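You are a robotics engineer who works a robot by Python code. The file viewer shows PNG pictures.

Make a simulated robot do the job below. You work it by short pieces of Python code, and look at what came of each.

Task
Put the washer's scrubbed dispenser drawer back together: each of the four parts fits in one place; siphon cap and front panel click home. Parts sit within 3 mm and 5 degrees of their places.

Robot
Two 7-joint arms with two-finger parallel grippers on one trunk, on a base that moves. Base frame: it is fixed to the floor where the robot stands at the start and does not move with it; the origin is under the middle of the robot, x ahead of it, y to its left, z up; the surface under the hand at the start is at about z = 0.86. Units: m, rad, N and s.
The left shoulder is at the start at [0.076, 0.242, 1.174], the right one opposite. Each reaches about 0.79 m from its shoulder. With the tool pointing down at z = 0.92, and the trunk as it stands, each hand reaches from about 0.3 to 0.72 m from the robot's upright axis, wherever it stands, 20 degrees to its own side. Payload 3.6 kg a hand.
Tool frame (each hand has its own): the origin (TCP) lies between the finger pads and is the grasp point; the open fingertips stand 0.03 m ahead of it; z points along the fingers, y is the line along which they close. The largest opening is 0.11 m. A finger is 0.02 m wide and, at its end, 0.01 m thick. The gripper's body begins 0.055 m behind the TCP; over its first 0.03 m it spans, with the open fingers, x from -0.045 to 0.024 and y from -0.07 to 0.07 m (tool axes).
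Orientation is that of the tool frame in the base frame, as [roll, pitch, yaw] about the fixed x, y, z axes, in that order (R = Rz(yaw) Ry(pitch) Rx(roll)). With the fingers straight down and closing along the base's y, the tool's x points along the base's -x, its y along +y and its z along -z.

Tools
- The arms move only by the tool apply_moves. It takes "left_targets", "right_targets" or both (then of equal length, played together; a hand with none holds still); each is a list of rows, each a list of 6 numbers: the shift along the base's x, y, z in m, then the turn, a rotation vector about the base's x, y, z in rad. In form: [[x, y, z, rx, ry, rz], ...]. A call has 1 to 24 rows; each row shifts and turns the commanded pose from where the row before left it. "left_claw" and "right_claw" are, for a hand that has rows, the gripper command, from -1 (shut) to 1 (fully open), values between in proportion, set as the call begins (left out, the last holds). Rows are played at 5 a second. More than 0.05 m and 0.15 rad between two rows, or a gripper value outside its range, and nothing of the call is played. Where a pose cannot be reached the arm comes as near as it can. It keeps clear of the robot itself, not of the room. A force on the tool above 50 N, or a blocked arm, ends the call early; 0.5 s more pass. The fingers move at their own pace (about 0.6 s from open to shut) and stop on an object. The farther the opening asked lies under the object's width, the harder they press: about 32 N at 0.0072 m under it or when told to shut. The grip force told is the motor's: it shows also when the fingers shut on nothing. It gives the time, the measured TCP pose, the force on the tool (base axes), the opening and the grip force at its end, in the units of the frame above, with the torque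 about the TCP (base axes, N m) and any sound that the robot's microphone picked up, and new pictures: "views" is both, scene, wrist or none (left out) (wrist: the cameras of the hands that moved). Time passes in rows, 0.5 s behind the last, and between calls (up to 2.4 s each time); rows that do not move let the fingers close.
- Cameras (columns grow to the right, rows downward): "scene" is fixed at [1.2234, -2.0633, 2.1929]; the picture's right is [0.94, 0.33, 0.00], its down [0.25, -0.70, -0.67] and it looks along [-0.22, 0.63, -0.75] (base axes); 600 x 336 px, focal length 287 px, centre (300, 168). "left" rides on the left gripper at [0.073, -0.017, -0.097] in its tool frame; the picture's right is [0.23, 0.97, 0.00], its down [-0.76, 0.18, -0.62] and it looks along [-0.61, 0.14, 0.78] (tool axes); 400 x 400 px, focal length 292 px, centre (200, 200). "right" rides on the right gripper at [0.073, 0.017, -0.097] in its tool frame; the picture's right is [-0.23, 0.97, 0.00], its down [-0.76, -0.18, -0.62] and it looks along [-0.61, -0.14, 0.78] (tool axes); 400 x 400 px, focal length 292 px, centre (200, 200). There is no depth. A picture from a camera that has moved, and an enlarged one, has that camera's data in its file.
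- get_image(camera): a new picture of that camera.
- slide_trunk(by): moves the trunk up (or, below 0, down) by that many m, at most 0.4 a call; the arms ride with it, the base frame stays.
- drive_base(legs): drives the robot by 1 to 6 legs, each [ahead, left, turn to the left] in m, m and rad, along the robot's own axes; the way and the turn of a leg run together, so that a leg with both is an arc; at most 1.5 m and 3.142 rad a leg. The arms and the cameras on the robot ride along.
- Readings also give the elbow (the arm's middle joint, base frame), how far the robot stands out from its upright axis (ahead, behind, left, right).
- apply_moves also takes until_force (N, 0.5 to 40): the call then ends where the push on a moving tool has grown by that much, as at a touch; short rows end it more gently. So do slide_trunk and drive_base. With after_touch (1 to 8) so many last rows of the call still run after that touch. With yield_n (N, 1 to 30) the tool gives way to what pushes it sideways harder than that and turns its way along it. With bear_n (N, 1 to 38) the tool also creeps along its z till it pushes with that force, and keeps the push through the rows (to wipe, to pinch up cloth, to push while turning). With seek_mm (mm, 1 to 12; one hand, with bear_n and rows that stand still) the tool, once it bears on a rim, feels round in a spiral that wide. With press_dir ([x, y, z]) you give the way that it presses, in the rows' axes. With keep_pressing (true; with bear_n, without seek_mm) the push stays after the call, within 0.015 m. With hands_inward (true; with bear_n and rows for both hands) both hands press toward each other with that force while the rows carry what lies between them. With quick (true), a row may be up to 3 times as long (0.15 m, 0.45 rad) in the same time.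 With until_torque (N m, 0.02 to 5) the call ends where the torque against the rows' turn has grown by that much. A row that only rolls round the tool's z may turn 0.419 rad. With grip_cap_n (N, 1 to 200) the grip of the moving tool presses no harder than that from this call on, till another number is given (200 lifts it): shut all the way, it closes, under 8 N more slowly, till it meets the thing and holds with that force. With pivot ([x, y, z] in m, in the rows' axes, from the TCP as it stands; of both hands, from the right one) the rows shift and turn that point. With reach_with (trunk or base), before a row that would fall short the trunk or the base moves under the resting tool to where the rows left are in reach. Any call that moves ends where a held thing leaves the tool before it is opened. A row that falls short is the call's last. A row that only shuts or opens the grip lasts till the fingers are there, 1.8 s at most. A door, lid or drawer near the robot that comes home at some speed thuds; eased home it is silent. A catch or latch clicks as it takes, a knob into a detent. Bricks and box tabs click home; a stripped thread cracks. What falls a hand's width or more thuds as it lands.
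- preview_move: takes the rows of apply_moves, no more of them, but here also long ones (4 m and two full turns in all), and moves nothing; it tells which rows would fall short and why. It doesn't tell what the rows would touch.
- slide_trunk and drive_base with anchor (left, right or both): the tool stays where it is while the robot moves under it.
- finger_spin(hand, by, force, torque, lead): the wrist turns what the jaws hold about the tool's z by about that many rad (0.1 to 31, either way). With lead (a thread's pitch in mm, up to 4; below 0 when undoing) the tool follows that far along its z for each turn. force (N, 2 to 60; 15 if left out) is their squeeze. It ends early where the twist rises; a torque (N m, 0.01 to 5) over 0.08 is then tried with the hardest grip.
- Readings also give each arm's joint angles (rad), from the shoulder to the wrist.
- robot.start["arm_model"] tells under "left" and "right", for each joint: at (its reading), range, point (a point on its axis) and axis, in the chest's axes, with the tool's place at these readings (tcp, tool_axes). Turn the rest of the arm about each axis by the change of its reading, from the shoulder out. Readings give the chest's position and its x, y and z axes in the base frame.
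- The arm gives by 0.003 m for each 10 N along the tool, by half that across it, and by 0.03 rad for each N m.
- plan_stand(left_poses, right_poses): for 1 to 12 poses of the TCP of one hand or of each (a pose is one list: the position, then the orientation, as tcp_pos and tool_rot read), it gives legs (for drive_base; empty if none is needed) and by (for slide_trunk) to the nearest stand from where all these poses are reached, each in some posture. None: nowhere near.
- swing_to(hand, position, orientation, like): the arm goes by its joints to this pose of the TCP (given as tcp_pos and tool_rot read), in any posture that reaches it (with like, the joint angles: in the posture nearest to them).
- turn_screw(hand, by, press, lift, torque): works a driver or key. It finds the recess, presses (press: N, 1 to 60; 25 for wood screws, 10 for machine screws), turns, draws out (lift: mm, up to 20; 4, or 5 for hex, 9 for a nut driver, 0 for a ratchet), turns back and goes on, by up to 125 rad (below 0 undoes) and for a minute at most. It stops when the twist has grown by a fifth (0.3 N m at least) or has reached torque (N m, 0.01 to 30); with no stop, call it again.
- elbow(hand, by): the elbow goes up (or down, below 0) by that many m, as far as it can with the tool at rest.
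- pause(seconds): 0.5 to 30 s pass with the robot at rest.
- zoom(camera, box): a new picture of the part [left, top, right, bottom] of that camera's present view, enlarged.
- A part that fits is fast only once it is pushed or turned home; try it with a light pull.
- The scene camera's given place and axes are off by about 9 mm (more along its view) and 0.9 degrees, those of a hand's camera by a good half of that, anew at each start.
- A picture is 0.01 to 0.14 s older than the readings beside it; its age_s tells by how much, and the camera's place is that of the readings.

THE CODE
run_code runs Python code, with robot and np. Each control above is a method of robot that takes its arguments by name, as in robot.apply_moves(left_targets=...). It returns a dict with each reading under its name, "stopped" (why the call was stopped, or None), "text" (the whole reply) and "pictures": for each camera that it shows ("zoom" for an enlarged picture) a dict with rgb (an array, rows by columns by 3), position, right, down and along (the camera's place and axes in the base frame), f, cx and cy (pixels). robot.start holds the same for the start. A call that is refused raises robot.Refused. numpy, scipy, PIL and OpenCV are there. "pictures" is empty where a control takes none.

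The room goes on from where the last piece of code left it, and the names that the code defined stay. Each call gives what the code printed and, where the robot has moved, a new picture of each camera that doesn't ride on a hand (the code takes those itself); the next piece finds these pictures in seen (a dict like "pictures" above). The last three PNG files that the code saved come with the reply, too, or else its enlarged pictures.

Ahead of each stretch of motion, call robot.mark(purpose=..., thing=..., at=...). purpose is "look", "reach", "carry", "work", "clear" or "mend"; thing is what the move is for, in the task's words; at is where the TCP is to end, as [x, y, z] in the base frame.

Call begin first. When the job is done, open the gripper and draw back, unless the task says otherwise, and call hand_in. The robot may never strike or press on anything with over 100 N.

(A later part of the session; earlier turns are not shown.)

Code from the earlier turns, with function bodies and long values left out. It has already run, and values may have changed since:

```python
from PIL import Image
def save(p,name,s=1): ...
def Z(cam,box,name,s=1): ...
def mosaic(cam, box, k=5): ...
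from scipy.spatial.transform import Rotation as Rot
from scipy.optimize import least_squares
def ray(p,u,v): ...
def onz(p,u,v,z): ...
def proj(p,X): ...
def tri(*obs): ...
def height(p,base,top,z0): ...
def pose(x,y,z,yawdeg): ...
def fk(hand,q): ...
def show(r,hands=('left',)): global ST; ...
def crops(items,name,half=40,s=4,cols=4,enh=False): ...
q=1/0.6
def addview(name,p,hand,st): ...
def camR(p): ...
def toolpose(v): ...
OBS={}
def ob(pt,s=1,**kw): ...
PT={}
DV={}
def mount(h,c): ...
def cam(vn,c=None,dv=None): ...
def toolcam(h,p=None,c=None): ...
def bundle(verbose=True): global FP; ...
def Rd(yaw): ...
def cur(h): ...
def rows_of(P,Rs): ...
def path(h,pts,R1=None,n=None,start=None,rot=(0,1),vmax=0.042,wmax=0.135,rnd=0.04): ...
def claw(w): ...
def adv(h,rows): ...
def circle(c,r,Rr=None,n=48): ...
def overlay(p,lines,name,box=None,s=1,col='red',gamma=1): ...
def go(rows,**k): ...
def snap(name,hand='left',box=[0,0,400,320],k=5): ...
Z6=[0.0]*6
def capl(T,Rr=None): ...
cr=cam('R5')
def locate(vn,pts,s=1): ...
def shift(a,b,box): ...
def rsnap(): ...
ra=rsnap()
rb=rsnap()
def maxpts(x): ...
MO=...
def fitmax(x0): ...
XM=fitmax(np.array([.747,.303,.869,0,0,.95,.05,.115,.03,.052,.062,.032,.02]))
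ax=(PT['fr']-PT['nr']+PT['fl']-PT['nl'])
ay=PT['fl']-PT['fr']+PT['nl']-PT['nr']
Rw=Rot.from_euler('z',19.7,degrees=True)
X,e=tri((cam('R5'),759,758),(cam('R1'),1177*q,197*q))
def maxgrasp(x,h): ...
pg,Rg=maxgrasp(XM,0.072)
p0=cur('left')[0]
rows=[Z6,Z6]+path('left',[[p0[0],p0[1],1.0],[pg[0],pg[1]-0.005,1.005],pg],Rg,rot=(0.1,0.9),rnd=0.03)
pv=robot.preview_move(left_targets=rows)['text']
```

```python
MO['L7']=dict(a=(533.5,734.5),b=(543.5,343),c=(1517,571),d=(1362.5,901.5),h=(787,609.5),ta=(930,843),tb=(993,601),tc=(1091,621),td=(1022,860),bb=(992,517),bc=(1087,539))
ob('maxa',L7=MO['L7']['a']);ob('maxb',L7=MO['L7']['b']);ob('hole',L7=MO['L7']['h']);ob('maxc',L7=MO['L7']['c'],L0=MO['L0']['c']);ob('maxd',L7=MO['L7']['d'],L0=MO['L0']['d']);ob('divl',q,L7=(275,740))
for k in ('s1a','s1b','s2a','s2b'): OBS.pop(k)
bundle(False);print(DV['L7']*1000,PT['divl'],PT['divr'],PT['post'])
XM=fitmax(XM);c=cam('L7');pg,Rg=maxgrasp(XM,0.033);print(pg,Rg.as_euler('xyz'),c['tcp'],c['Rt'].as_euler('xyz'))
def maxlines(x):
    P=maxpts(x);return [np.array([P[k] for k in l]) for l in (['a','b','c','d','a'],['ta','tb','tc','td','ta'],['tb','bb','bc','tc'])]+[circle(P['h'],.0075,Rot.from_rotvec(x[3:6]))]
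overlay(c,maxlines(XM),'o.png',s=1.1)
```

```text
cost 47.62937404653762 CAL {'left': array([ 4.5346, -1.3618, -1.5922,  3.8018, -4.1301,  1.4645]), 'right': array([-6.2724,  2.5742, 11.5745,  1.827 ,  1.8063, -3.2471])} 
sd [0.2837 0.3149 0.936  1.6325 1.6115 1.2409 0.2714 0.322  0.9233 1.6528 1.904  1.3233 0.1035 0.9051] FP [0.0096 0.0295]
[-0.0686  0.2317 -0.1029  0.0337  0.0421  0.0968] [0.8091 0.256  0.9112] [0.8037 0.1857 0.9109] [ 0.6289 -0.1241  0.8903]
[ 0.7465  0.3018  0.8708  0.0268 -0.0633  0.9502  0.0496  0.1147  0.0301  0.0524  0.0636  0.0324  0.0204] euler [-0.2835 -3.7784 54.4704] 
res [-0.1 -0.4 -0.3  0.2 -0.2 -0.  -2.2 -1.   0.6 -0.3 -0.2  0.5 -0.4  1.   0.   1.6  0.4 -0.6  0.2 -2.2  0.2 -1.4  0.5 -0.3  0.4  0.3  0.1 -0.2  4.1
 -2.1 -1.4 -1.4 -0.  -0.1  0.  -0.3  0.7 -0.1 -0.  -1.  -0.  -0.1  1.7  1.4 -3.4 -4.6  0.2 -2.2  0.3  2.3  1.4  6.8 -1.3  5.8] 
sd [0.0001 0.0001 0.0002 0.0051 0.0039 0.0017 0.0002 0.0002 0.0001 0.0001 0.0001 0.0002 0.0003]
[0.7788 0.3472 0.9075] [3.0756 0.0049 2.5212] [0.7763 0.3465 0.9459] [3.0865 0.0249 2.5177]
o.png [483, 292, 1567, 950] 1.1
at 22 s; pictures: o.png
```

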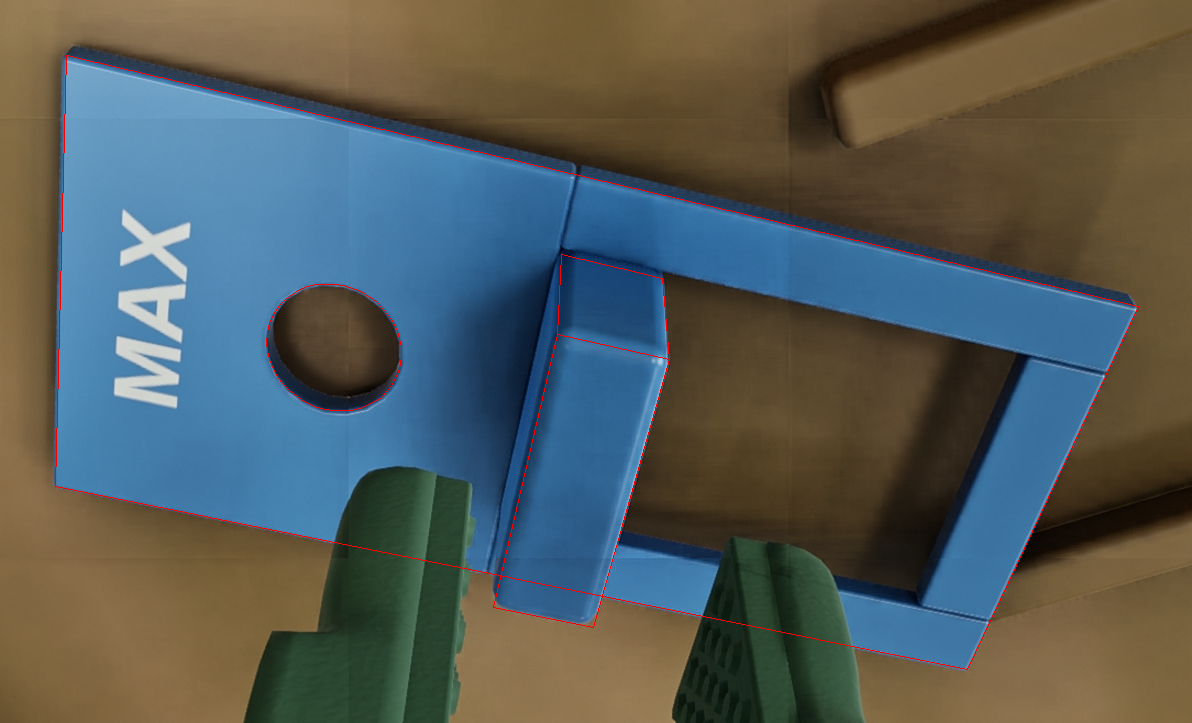

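```python
XM[9:11]=[0.0514,0.0634];pg,Rg=maxgrasp(XM,0.033)
robot.mark(purpose='reach',thing='MAX insert',at=list(pg))
go(path('left',[pg],Rg,n=3,start=(c['tcp'],c['Rt'])))
go([Z6],left_claw=-1)
c=snap('L8');print(c['tcp'],c['Rt'].as_euler('xyz'))
overlay(c,maxlines(XM),'o.png',s=0.9,gamma=0.8)
```

```text
t 23.2 stopped: None
left [0.7769 0.3482 0.9077] [3.074 0.004 2.516] F [0.6, 0.4, 0.6] M [0.0, 0.0, 0.01] w 0.0223 g 0.0 
   q [1.932, 0.979, -1.637, 1.213, 2.171, -1.911, 0.222] elbow [0.4809, 0.3732, 1.0889]
left joints allow a turn about the tool's z of : [3.316, -2.967]
t 23.7 stopped: None
left [0.7795 0.3482 0.9077] [3.074 0.004 2.516] F [-0.3, 0.6, 0.3] M [0.02, -0.02, -0.02] w 0.0112 g 31.6 
   q [1.934, 0.977, -1.637, 1.21, 2.171, -1.913, 0.22] elbow [0.4831, 0.3717, 1.0877]
left_mean force : [-0.19, -0.09, 0.11]
right_mean force : [-0.24, 0.11, -0.2]
left joints allow a turn about the tool's z of : [3.316, -2.967]
[0.7787 0.3478 0.9078] [3.0751 0.0037 2.5169]
o.png [377, 412, 1661, 1131] 0.9
at 24 s; pictures: scene, o.png
```

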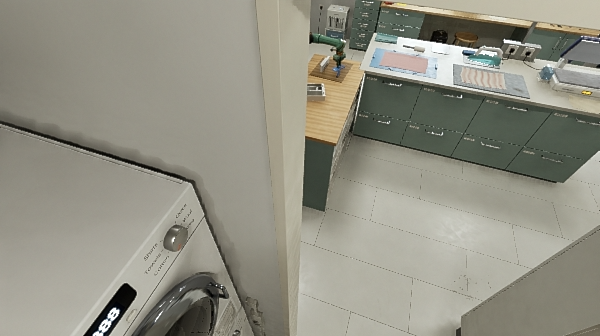

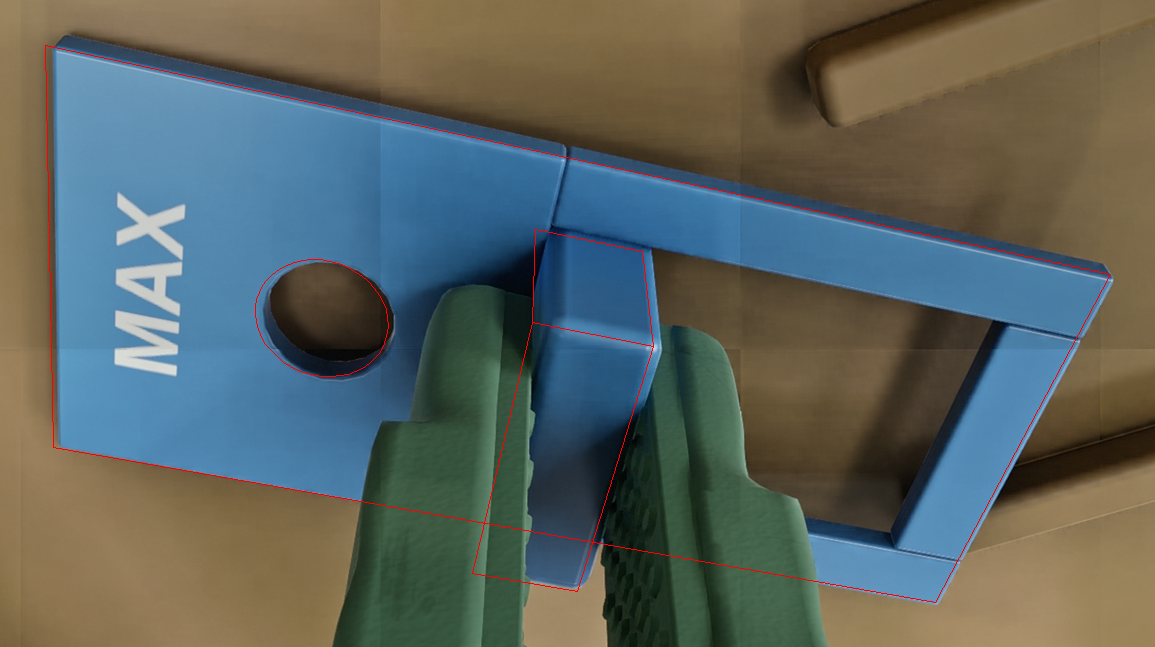

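```python
tg=[0.6546,-0.1149,0.965]
robot.mark(purpose='carry',thing='MAX insert',at=tg)
rows=path('left',[[0.776,0.345,1.005],[0.66,-0.10,1.0],tg],Rd(-70.3),rot=(0.05,0.85))
go(rows)
c=snap('L9');cr9=rsnap();print(c['tcp'],c['Rt'].as_euler('xyz'))
overlay(c,[],'L9.png',box=[300,200,1800,1250],s=0.8);save(cr9,'R9.png',1)
print(shift(cr,cr9,[100,180,390,395]),shift(cr,cr9,[850,30,1190,300]),shift(cr,cr9,[200,850,390,1100]))
print({k:np.round((proj(c,PT[k])-[300,200])*0.8) for k in ('c1d','c1c','c2c','c2d','ra','rb','rc','rd','fr','fl','nr','nl','fri','frn','fli','s1d','s1c','s2d','s2c')})
```

```text
t 27.5 stopped: None
left [ 0.6542 -0.1154  0.9661] [-3.141  0.003  1.917] F [0.0, 0.8, 0.4] M [-0.01, -0.03, 0.0] w 0.0111 g 32.2 
   q [2.138, 0.204, -1.658, 1.649, 2.443, -1.843, 0.782] elbow [0.5829, 0.1686, 1.1604]
left joints allow a turn about the tool's z of : [4.538, -2.793]
[ 0.6541 -0.1151  0.9662] [-3.1408  0.0031  1.9182]
L9.png [300, 200, 1800, 1250] 0.8
[-0.0029  0.3319] [ 0.2599 -0.1478] [0.3533 0.1084]
{'c1d': array([160., 470.]), 'c1c': array([171., 131.]), 'c2c': array([1032.,  340.]), 'c2d': array([892., 613.]), 'ra': array([433., 826.]), 'rb': array([462., 828.]), 'rc': array([490., 578.]), 'rd': array([522., 584.]), 'fr': array([985., 949.]), 'fl': array([1635.,   68.]), 'nr': array([-22., 789.]), 'nl': array([-168., -455.]), 'fri': array([963., 936.]), 'frn': array([933., 930.]), 'fli': array([1565.,   84.]), 's1d': array([1005.,  874.]), 's1c': array([1080.,  767.]), 's2d': array([1308.,  448.]), 's2c': array([1451.,  245.])}
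at 28 s; pictures: scene, L9.png, R9.png
```

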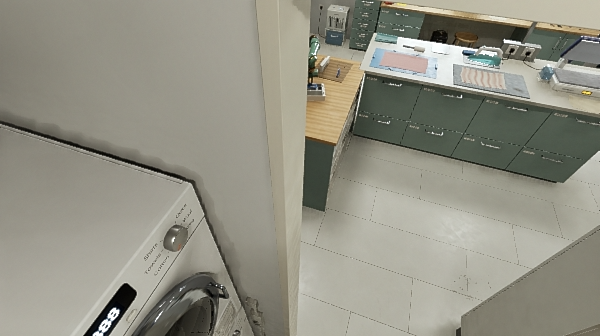

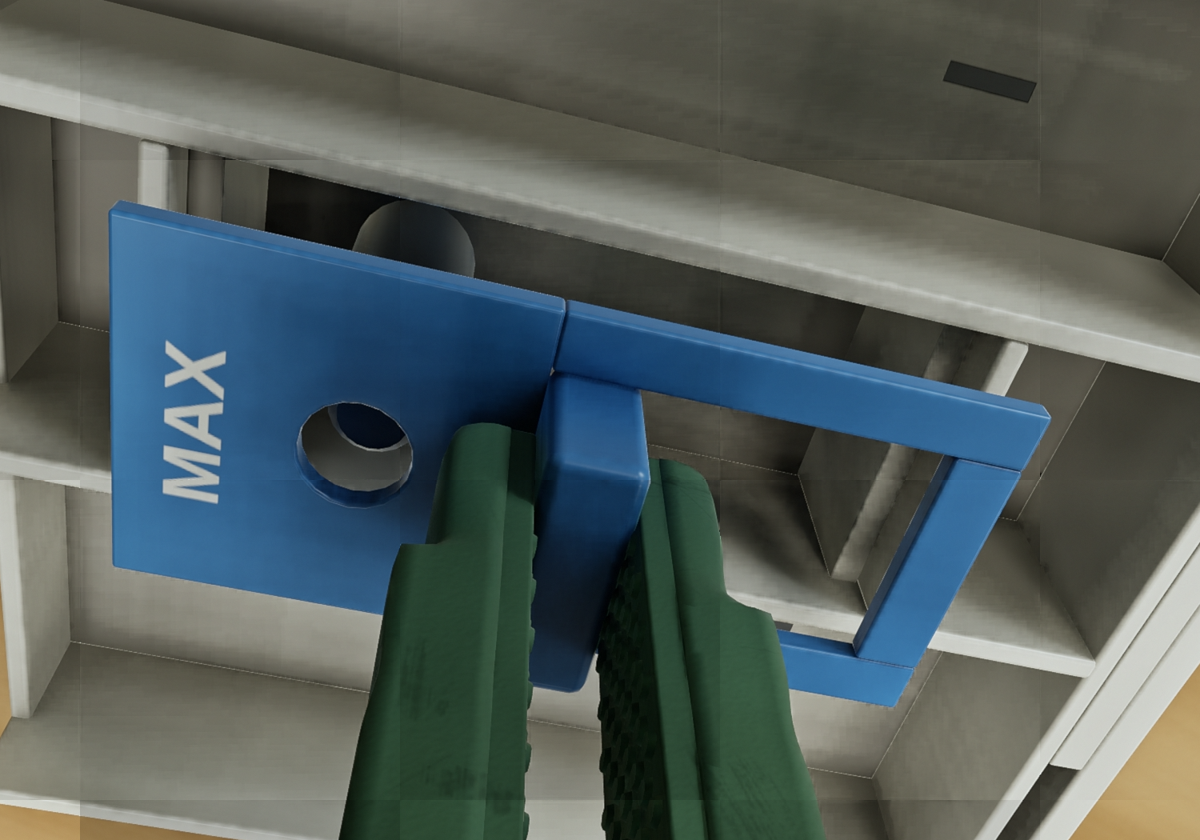

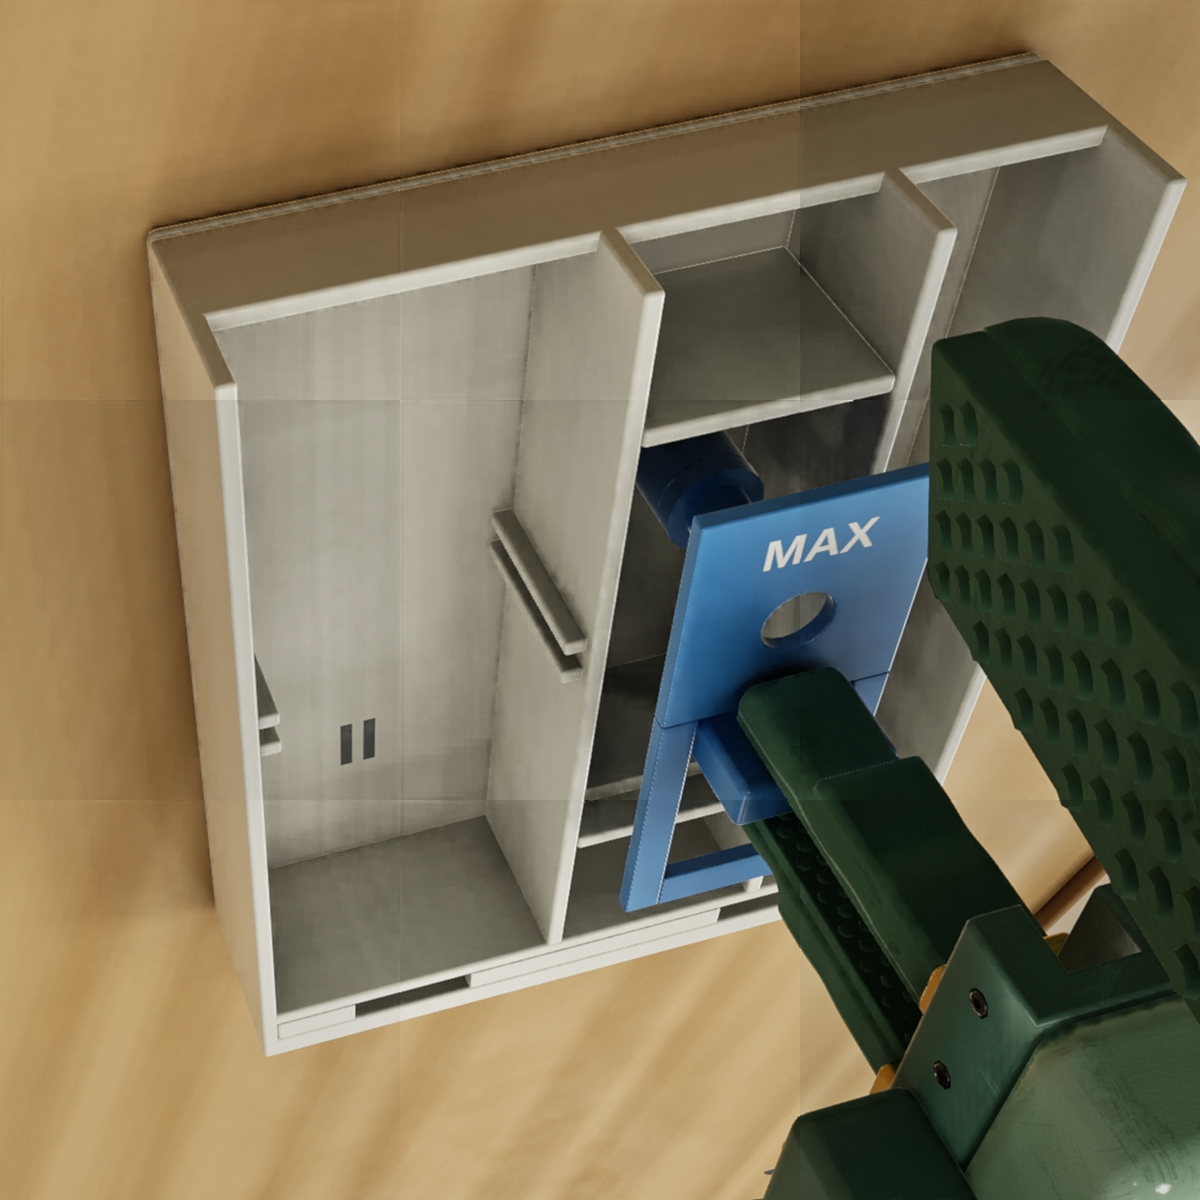

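```python
u9=lambda u,v:(300+u/0.8,200+v/0.8)
for k,(l,r_) in dict(i1=((950,61),(874,537)),i2=((1029,103),(882,576)),i3=((943,81),(864,541)),i4=((1036,83),(892,571))).items(): ob(k,L9=u9(*l),R0=r_)
ob('s1c',L9=u9(1078,770));ob('c2c',L9=u9(1029,344))
ob('h_a',L9=u9(113,567),R5=(702,528));ob('h_d',L9=u9(895,708),R5=(627,912));ob('h_h',L9=u9(355,455),R5=(799,620))
bundle(False);print(DV['L9']*1000,PT['post'])
for k in ('i1','i2','i3','i4','s1c','c2c','h_a','h_d','h_h'): print(k,PT[k],{n:np.round(proj(cam(n),PT[k])-u,1) for n,u in OBS[k].items()})
c=cam('L9');cr=cam('R5')
def fitpose(fn,x0,obs):
    def res(x):
        P=fn(np.r_[x,x0[6:]]);return np.concatenate([proj(p,P[k])-uv for p,o in obs for k,uv in o.items()])
    s=least_squares(res,x0[:6],x_scale=0.001,loss='soft_l1',f_scale=2);print(s.x[:3],'euler',Rot.from_rotvec(s.x[3:6]).as_euler('xyz',degrees=True),'\nres',np.round(s.fun,1));return np.r_[s.x,x0[6:]]
LH=dict(a=u9(113,567),d=u9(895,708),h=u9(355,455),b=u9(109,214),c=u9(1051,417))
XH=fitpose(maxpts,np.r_[.6,-.134,.933,0,0,.344,XM[6:]],[(c,LH),(cr,dict(a=(702,528),d=(627,912),h=(799,620)))])
D=lambda X:np.round(Rw.inv().apply(np.asarray(X)-np.r_[PT['post'][:2],0])*1000,1)
for k in 'abcdh': print(k,D(maxpts(XH)[k]))
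for k in ('c1d','c1c','c2c','c2d','nr','fr','nl','fl'): print(k,D(PT[k]))
Wd=lambda X:Rw.apply(np.asarray(X,float)/1000)+np.r_[PT['post'][:2],0]
overlay(c,maxlines(XH)[:1]+[Wd([[-31,-25.5,908.5],[-31,25.5,908.5],[85.4,25.5,908.5],[85.4,-25.5,908.5],[-31,-25.5,908.5]]),circle(Wd([0,0,921]),.005),circle(Wd([0,0,919]),.0065),circle(Wd([0,0,863]),.0105)],'o.png',s=0.85,gamma=0.8)
```

```text
cost 53.79640458059332 CAL {'left': array([ 4.5631, -1.46  , -1.5599,  3.9853, -3.8764,  2.5039]), 'right': array([-6.4326,  2.6148, 11.6406,  2.7542,  1.2786, -3.6197])} 
sd [0.2793 0.2835 0.9222 1.54   1.4261 1.0762 0.2505 0.3045 0.9096 1.4656 1.7643 1.2757 0.1048 0.8908] FP [0.0096 0.0296]
[-0.7639  0.5467 -0.05    0.2239 -0.3222 -0.5834] [ 0.629  -0.1243  0.8902]
i1 [ 0.6842 -0.0509  0.8639] {'L9': array([ 0., -0.]), 'R0': array([-0.1,  0.1])}
i2 [ 0.6999 -0.0486  0.8627] {'L9': array([-0. ,  0.2]), 'R0': array([ 0.4, -0.4])}
i3 [ 0.6856 -0.0536  0.8632] {'L9': array([ 0. , -0.2]), 'R0': array([-0.3,  0.3])}
i4 [ 0.6984 -0.0458  0.8631] {'L9': array([-0. ,  0.1]), 'R0': array([ 0.2, -0.2])}
s1c [ 0.774  -0.1255  0.909 ] {'R3': array([0.6, 0.2]), 'R0': array([-0.3,  0.5]), 'L5': array([ 0.3, -0.7]), 'R5': array([-0.4,  0. ]), 'L9': array([0.2, 0.1])}
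c2c [ 0.7035 -0.071   0.9085] {'R0': array([ 0.7, -0.8]), 'R1': array([ 0., -4.]), 'L1': array([0.1, 0.4]), 'R3': array([-0.8,  1.1]), 'R5': array([-0.6, -0.6]), 'L9': array([0.7, 1.1])}
h_a [ 0.6074 -0.1584  0.9325] {'L9': array([-0.4, -0.6]), 'R5': array([-0.6,  0.9])}
h_d [ 0.7151 -0.1192  0.9332] {'L9': array([-0.3, -0.5]), 'R5': array([-0.2,  1.1])}
h_h [ 0.6276 -0.1246  0.9327] {'L9': array([-0.4, -0.6]), 'R5': array([-0.7,  1.3])}
[ 0.5991 -0.1351  0.9326] euler [-0.1458 -0.1016 19.9235] 
res [ 0.3  0.5  0.2 -1.2 -3.2  0.2 -0.2 -3.3  0.8  0.5 -0.9  1.7 -1.7  0.7 -1.4  0.3]
a [-31.6 -24.9 932.6]
b [-31.8  24.7 932.5]
c [ 82.9  25.2 932.7]
d [ 83.1 -24.4 932.8]
h [ -1.7   0.  932.6]
c1d [-31.3 -25.1 908. ]
c1c [-31.   25.5 907.5]
c2c [ 88.2  25.1 908.5]
c2d [ 88.8 -25.1 907.8]
nr [ -64.2 -105.   907.2]
fr [ 143.9 -105.   908.5]
nl [-64.6  73.9 907.9]
fl [144.2  74.  907.7]
o.png [386, 329, 1664, 1133] 0.85
at 28 s; pictures: o.png
```

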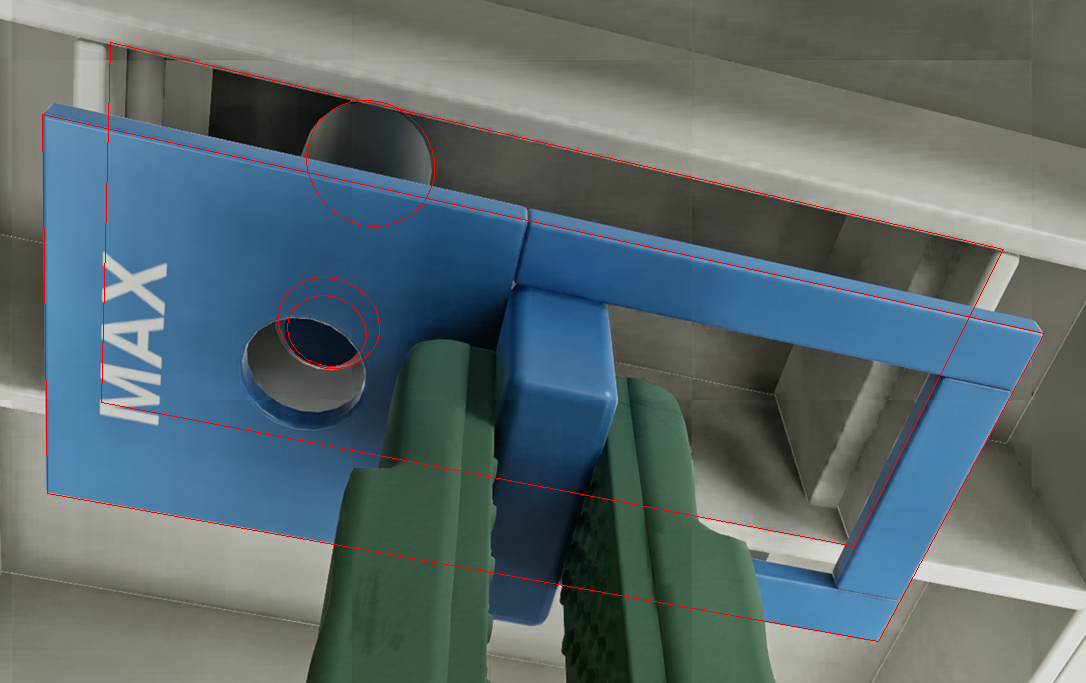

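```python
d=Rw.apply([0.0014,-0.0001,0])
robot.mark(purpose='carry',thing='MAX insert',at=[0.6546,-0.1143,0.9345])
rows=[[d[0],d[1],-0.005,0,0,-0.0035]]+[[0,0,-0.005,0,0,0]]*4+[[0,0,-0.0025,0,0,0]]*4
r=go(rows,until_force=4)
c=snap('L10');cr10=rsnap();print(c['tcp'],c['Rt'].as_euler('xyz'))
overlay(c,[],'L10.png',box=[300,200,1800,1250],s=0.8,gamma=0.8);save(cr10,'R10.png',0.8)
print(shift(cr,cr10,[100,180,390,395]),shift(cr,cr10,[850,30,1190,300]),shift(cr,cr10,[200,850,390,1100]))
```

```text
t 29.2 stopped: stopped in row 6 (left hand): the force on the tool changed by as much as was asked; the commanded pose now lies on the row's line, as far along as the tool got
left [ 0.6559 -0.113   0.9447] [-3.141  0.003  1.917] F [0.4, -1.1, -0.7] M [0.01, -0.03, -0.08] w 0.0112 g 32.3 
   q [2.096, 0.206, -1.67, 1.66, 2.386, -1.813, 0.775] elbow [0.5887, 0.1698, 1.1443]
left joints allow a turn about the tool's z of : [4.363, -2.793]
stopped in row 6 (left hand) : the force on the tool changed by as much as was asked; the commanded pose now lies on the row's line, as far along as the tool got
[ 0.6555 -0.1135  0.9451] [-3.1408  0.0037  1.9173]
L10.png [300, 200, 1800, 1250] 0.8
[-0.3804  3.2793] [-1.06    2.9389] [-0.0525  1.5178]
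at 29 s; pictures: scene, L10.png, R10.png
```

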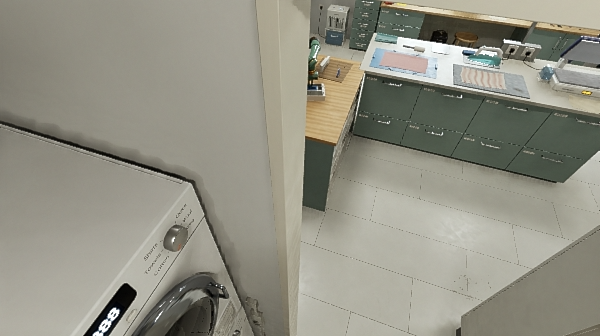

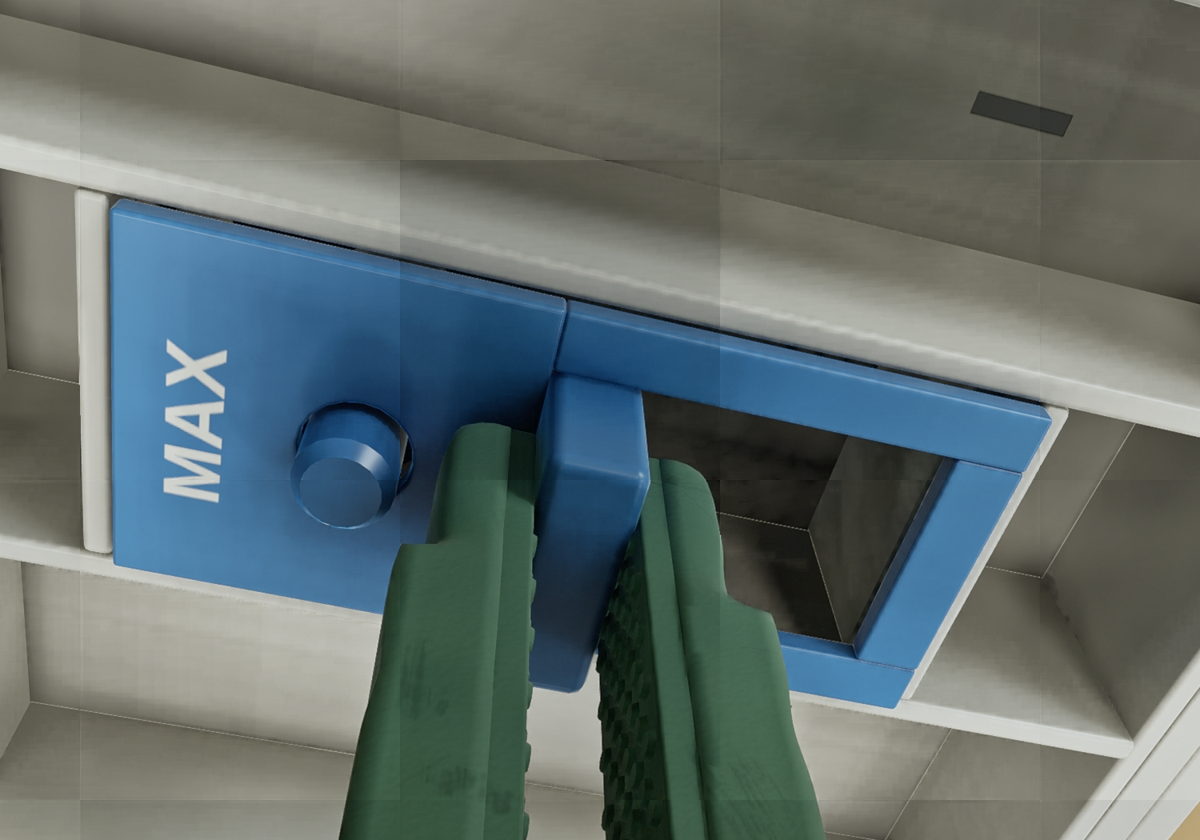

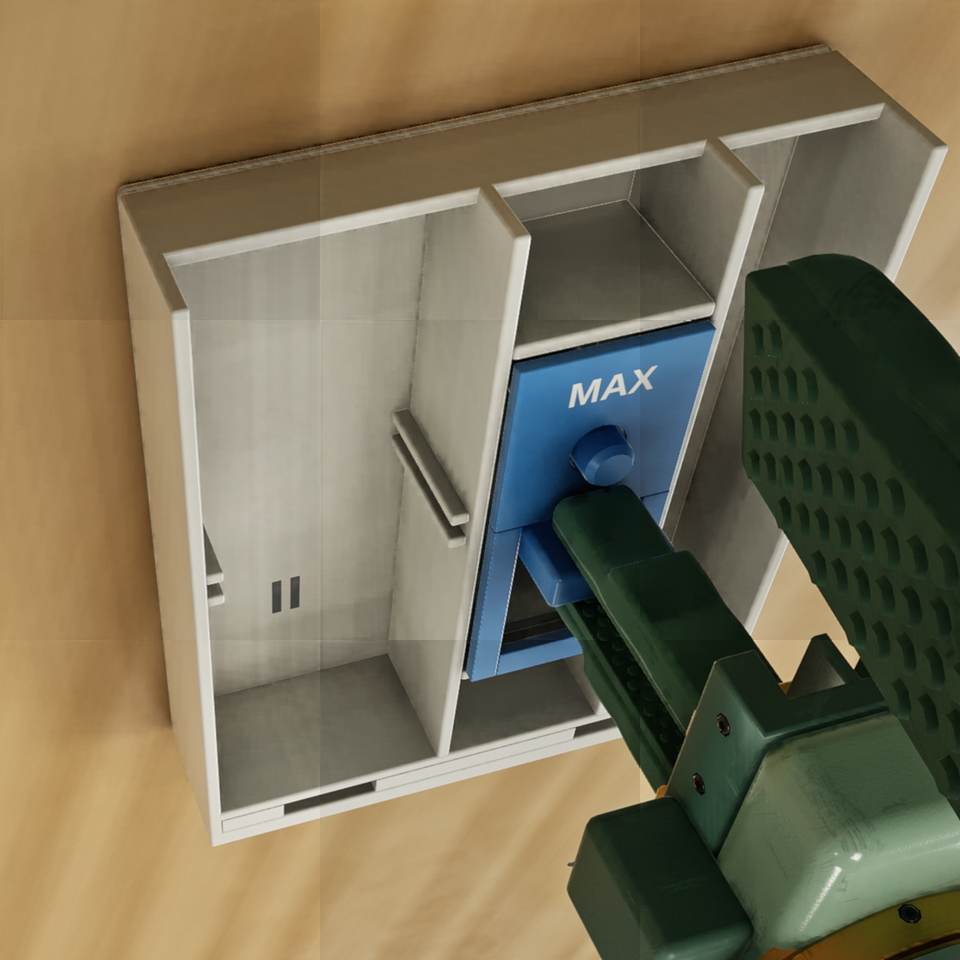

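```python
XH=fitpose(maxpts,XH,[(c,LH)])
Ri=Rot.from_rotvec(XH[3:6])
def inins(p,u,v,h):
    o,d=ray(p,u,v);o=Ri.inv().apply(o-XH[:3]);d=Ri.inv().apply(d);return np.round((o+d*(h-o[2])/d[2])*1000,1)
for n,uv in dict(Lwall_rear=(20,173),Lwall_rear2=(200,215),Lwall_front=(1190,434),Lwall_f2=(850,359),Rwall_out_rear=(22,561),Rwall_out_front=(1120,757),Rwall_in_front=(1130,740),Rwall_in_rear=(40,541),c1_in=(110,380),c1_out=(79,380),c2_out=(1000,545)).items(): print(n,inins(c,*u9(*uv),-0.0033))
crops([(c,*u9(110,200)),(c,*u9(1050,410)),(c,*u9(110,560)),(c,*u9(900,700)),(c,*u9(355,455)),(cr10,645,455),(cr10,890,405),(cr10,588,840)],'o.png',half=50,s=3)
```

```text
[ 0.6013 -0.1342  0.9113] euler [-0.2002 -0.1277 19.9629] 
res [ 1.3  1.1  0.1 -1.1 -2.9  0.8  0.4 -1.9  0.1  0.8]
Lwall_rear [-10.8  25.7  -3.3]
Lwall_rear2 [ 9.2 25.5 -3.3]
Lwall_front [135.2  25.3  -3.3]
Lwall_f2 [88.5 25.3 -3.3]
Rwall_out_rear [-13.6 -29.   -3.3]
Rwall_out_front [155.8 -29.3  -3.3]
Rwall_in_front [155.4 -25.6  -3.3]
Rwall_in_rear [-11.  -25.   -3.3]
c1_in [-1.2  2.  -3.3]
c1_out [-5.   1.2 -3.3]
c2_out [118.9   3.9  -3.3]
at 29 s; pictures: o.png
```

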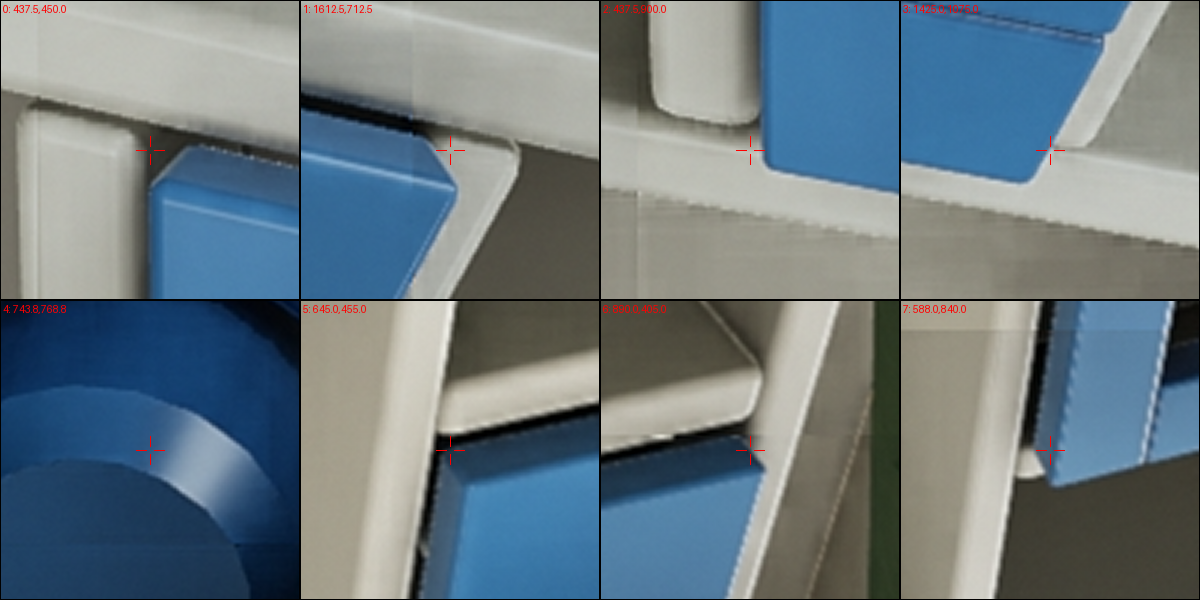

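```python
d=Rw.apply([-0.0005,-0.0005,0])
robot.mark(purpose='carry',thing='MAX insert',at=[0.655,-0.114,0.9345])
rows=[[d[0],d[1],0,0,0,-0.004]]+[[0,0,-0.002,0,0,0]]*7
r=go(rows,until_force=5)
c=snap('L11');cr10=rsnap();print(c['tcp'],c['Rt'].as_euler('xyz'))
overlay(c,[],'L10.png',box=[300,200,1800,1250],s=0.8,gamma=0.8);save(cr10,'R10.png',0.8)
print(shift(cr,cr10,[100,180,390,395]),shift(cr,cr10,[850,30,1190,300]),shift(cr,cr10,[200,850,390,1100]))
```

```text
t 31.4 stopped: stopped in row 8 (left hand): the force on the tool changed by as much as was asked; the commanded pose now lies on the row's line, as far along as the tool got
left [ 0.6542 -0.1154  0.935 ] [-3.14   0.002  1.908] F [-0.3, 0.4, 1.8] M [-0.01, -0.02, 0.03] w 0.0111 g 31.7 
   q [2.073, 0.202, -1.676, 1.662, 2.36, -1.799, 0.768] elbow [0.5879, 0.1669, 1.1404]
left joints allow a turn about the tool's z of : [4.363, -2.793]
stopped in row 8 (left hand) : the force on the tool changed by as much as was asked; the commanded pose now lies on the row's line, as far along as the tool got
[ 0.6554 -0.1159  0.9355] [-3.1395  0.0032  1.9087]
L10.png [300, 200, 1800, 1250] 0.8
[-1.936   2.9581] [-2.3947  3.3323] [-1.9011  1.5848]
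at 31 s; pictures: scene, L10.png, R10.png
```

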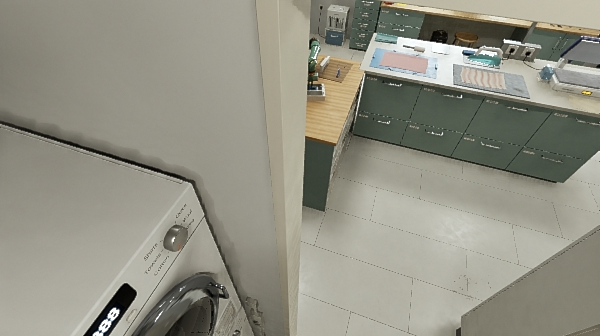

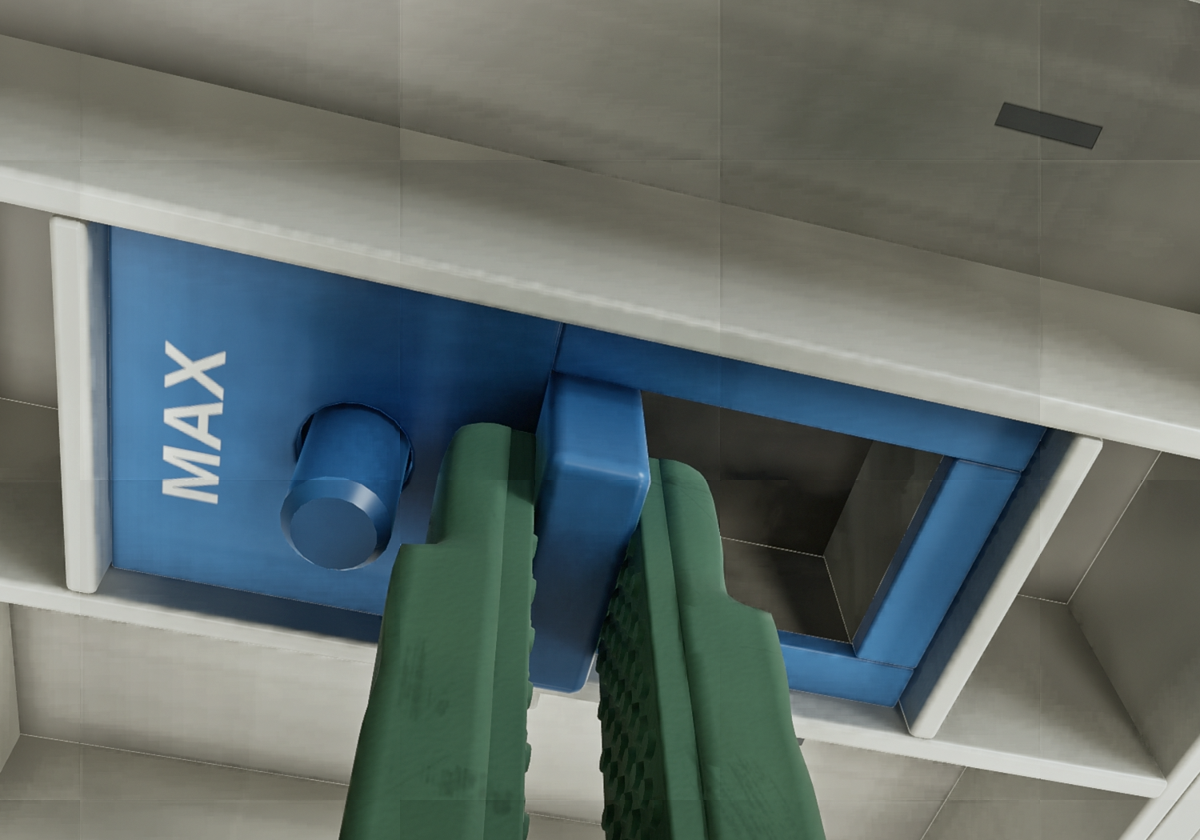

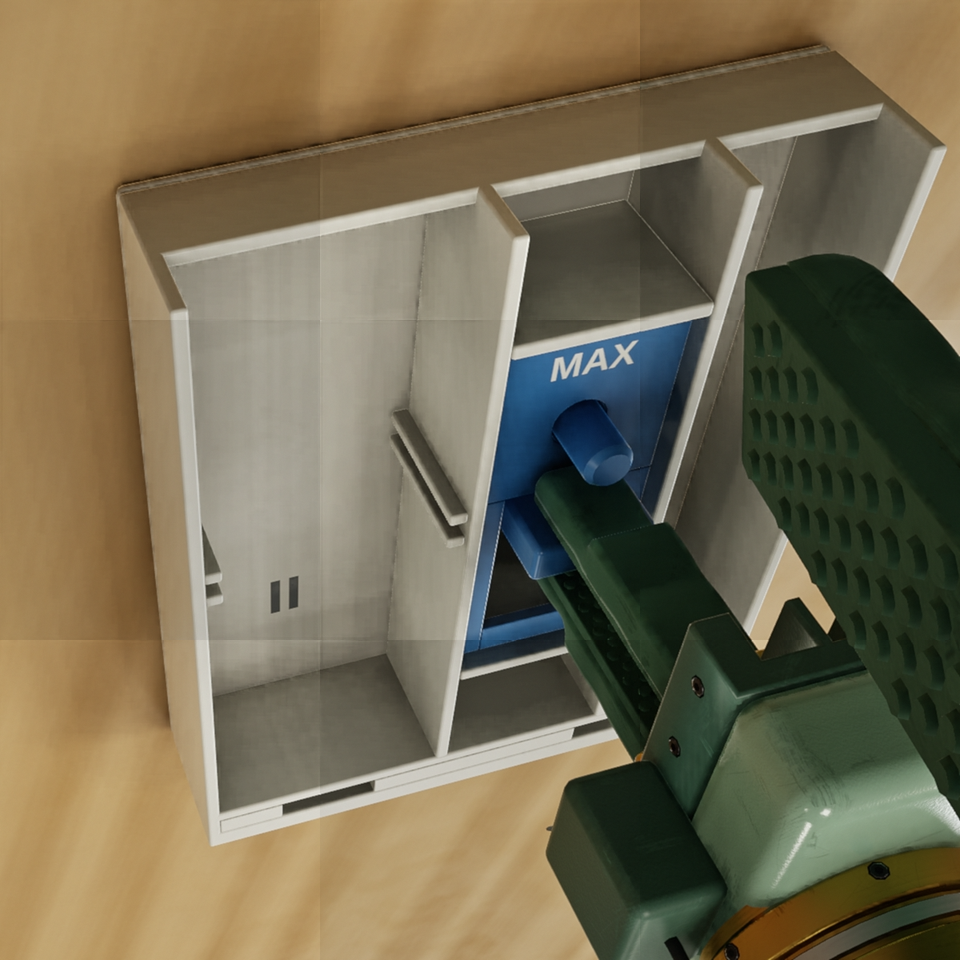

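```python
p0=cur('left')[0]
robot.mark(purpose='clear',thing='MAX insert',at=[p0[0],p0[1],0.975])
go([Z6,[0,0,0.006,0,0,0],[0,0,0.016,0,0,0],[0,0,0.018,0,0,0]],left_claw=claw(0.0175))
mid=(PT['divl']+PT['divr'])/2+[0.002,0,0];dd=PT['divl']-PT['divr'];yd=np.degrees(np.arctan2(dd[1],dd[0]))-180;print(mid,yd)
tg=[mid[0],mid[1],0.98]
robot.mark(purpose='reach',thing='divider',at=tg)
go(path('left',[[0.68,-0.06,1.0],[mid[0]-0.005,mid[1]-0.01,1.0],tg],Rd(yd)),left_claw=claw(0.024))
c=snap('L12');cr12=rsnap();print(c['tcp'],c['Rt'].as_euler('xyz'))
save(c,'L12.png',0.6);overlay(c,[],'o.png',box=[700,400,1300,1000],s=2,gamma=0.8);save(cr12,'R12.png',0.8)
print(shift(cr,cr12,[100,180,390,395]),shift(cr,cr12,[850,30,1190,300]),shift(cr,cr12,[200,850,390,1100]))
print({k:np.round((proj(c,PT[k])-[700,400])*2) for k in ('divl','divr','matB')})
```

```text
t 32.9 stopped: None
left [ 0.6546 -0.1158  0.9756] [3.134 0.004 1.907] F [-0.5, -0.2, -0.2] M [0.05, 0.01, 0.0] w 0.018 g 0.0 
   q [2.161, 0.199, -1.656, 1.635, 2.466, -1.855, 0.771] elbow [0.5815, 0.1662, 1.1688]
left joints allow a turn about the tool's z of : [4.363, -2.793]
[0.8084 0.2208 0.9108] -94.29133806455852
t 35.7 stopped: None
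left [0.8095 0.2225 0.9805] [-3.135 -0.005  1.494] F [1.0, 1.2, -0.3] M [0.03, -0.04, -0.02] w 0.0239 g 0.1 
   q [1.963, 0.688, -1.449, 1.1, 2.382, -2.267, -0.415] elbow [0.542, 0.3065, 1.1091]
left joints allow a turn about the tool's z of : [2.967, -3.84]
[0.8098 0.2228 0.9809] [-3.1341 -0.0055  1.4939]
o.png [700, 400, 1300, 1000] 2
[-3.1955 -3.0688] [-0.934  -3.5842] [-1.9383 -1.1977]
{'divl': array([697., -18.]), 'divr': array([ 455., 1008.]), 'matB': array([1026., 1239.])}
at 36 s; pictures: scene, L12.png, o.png, R12.png
```

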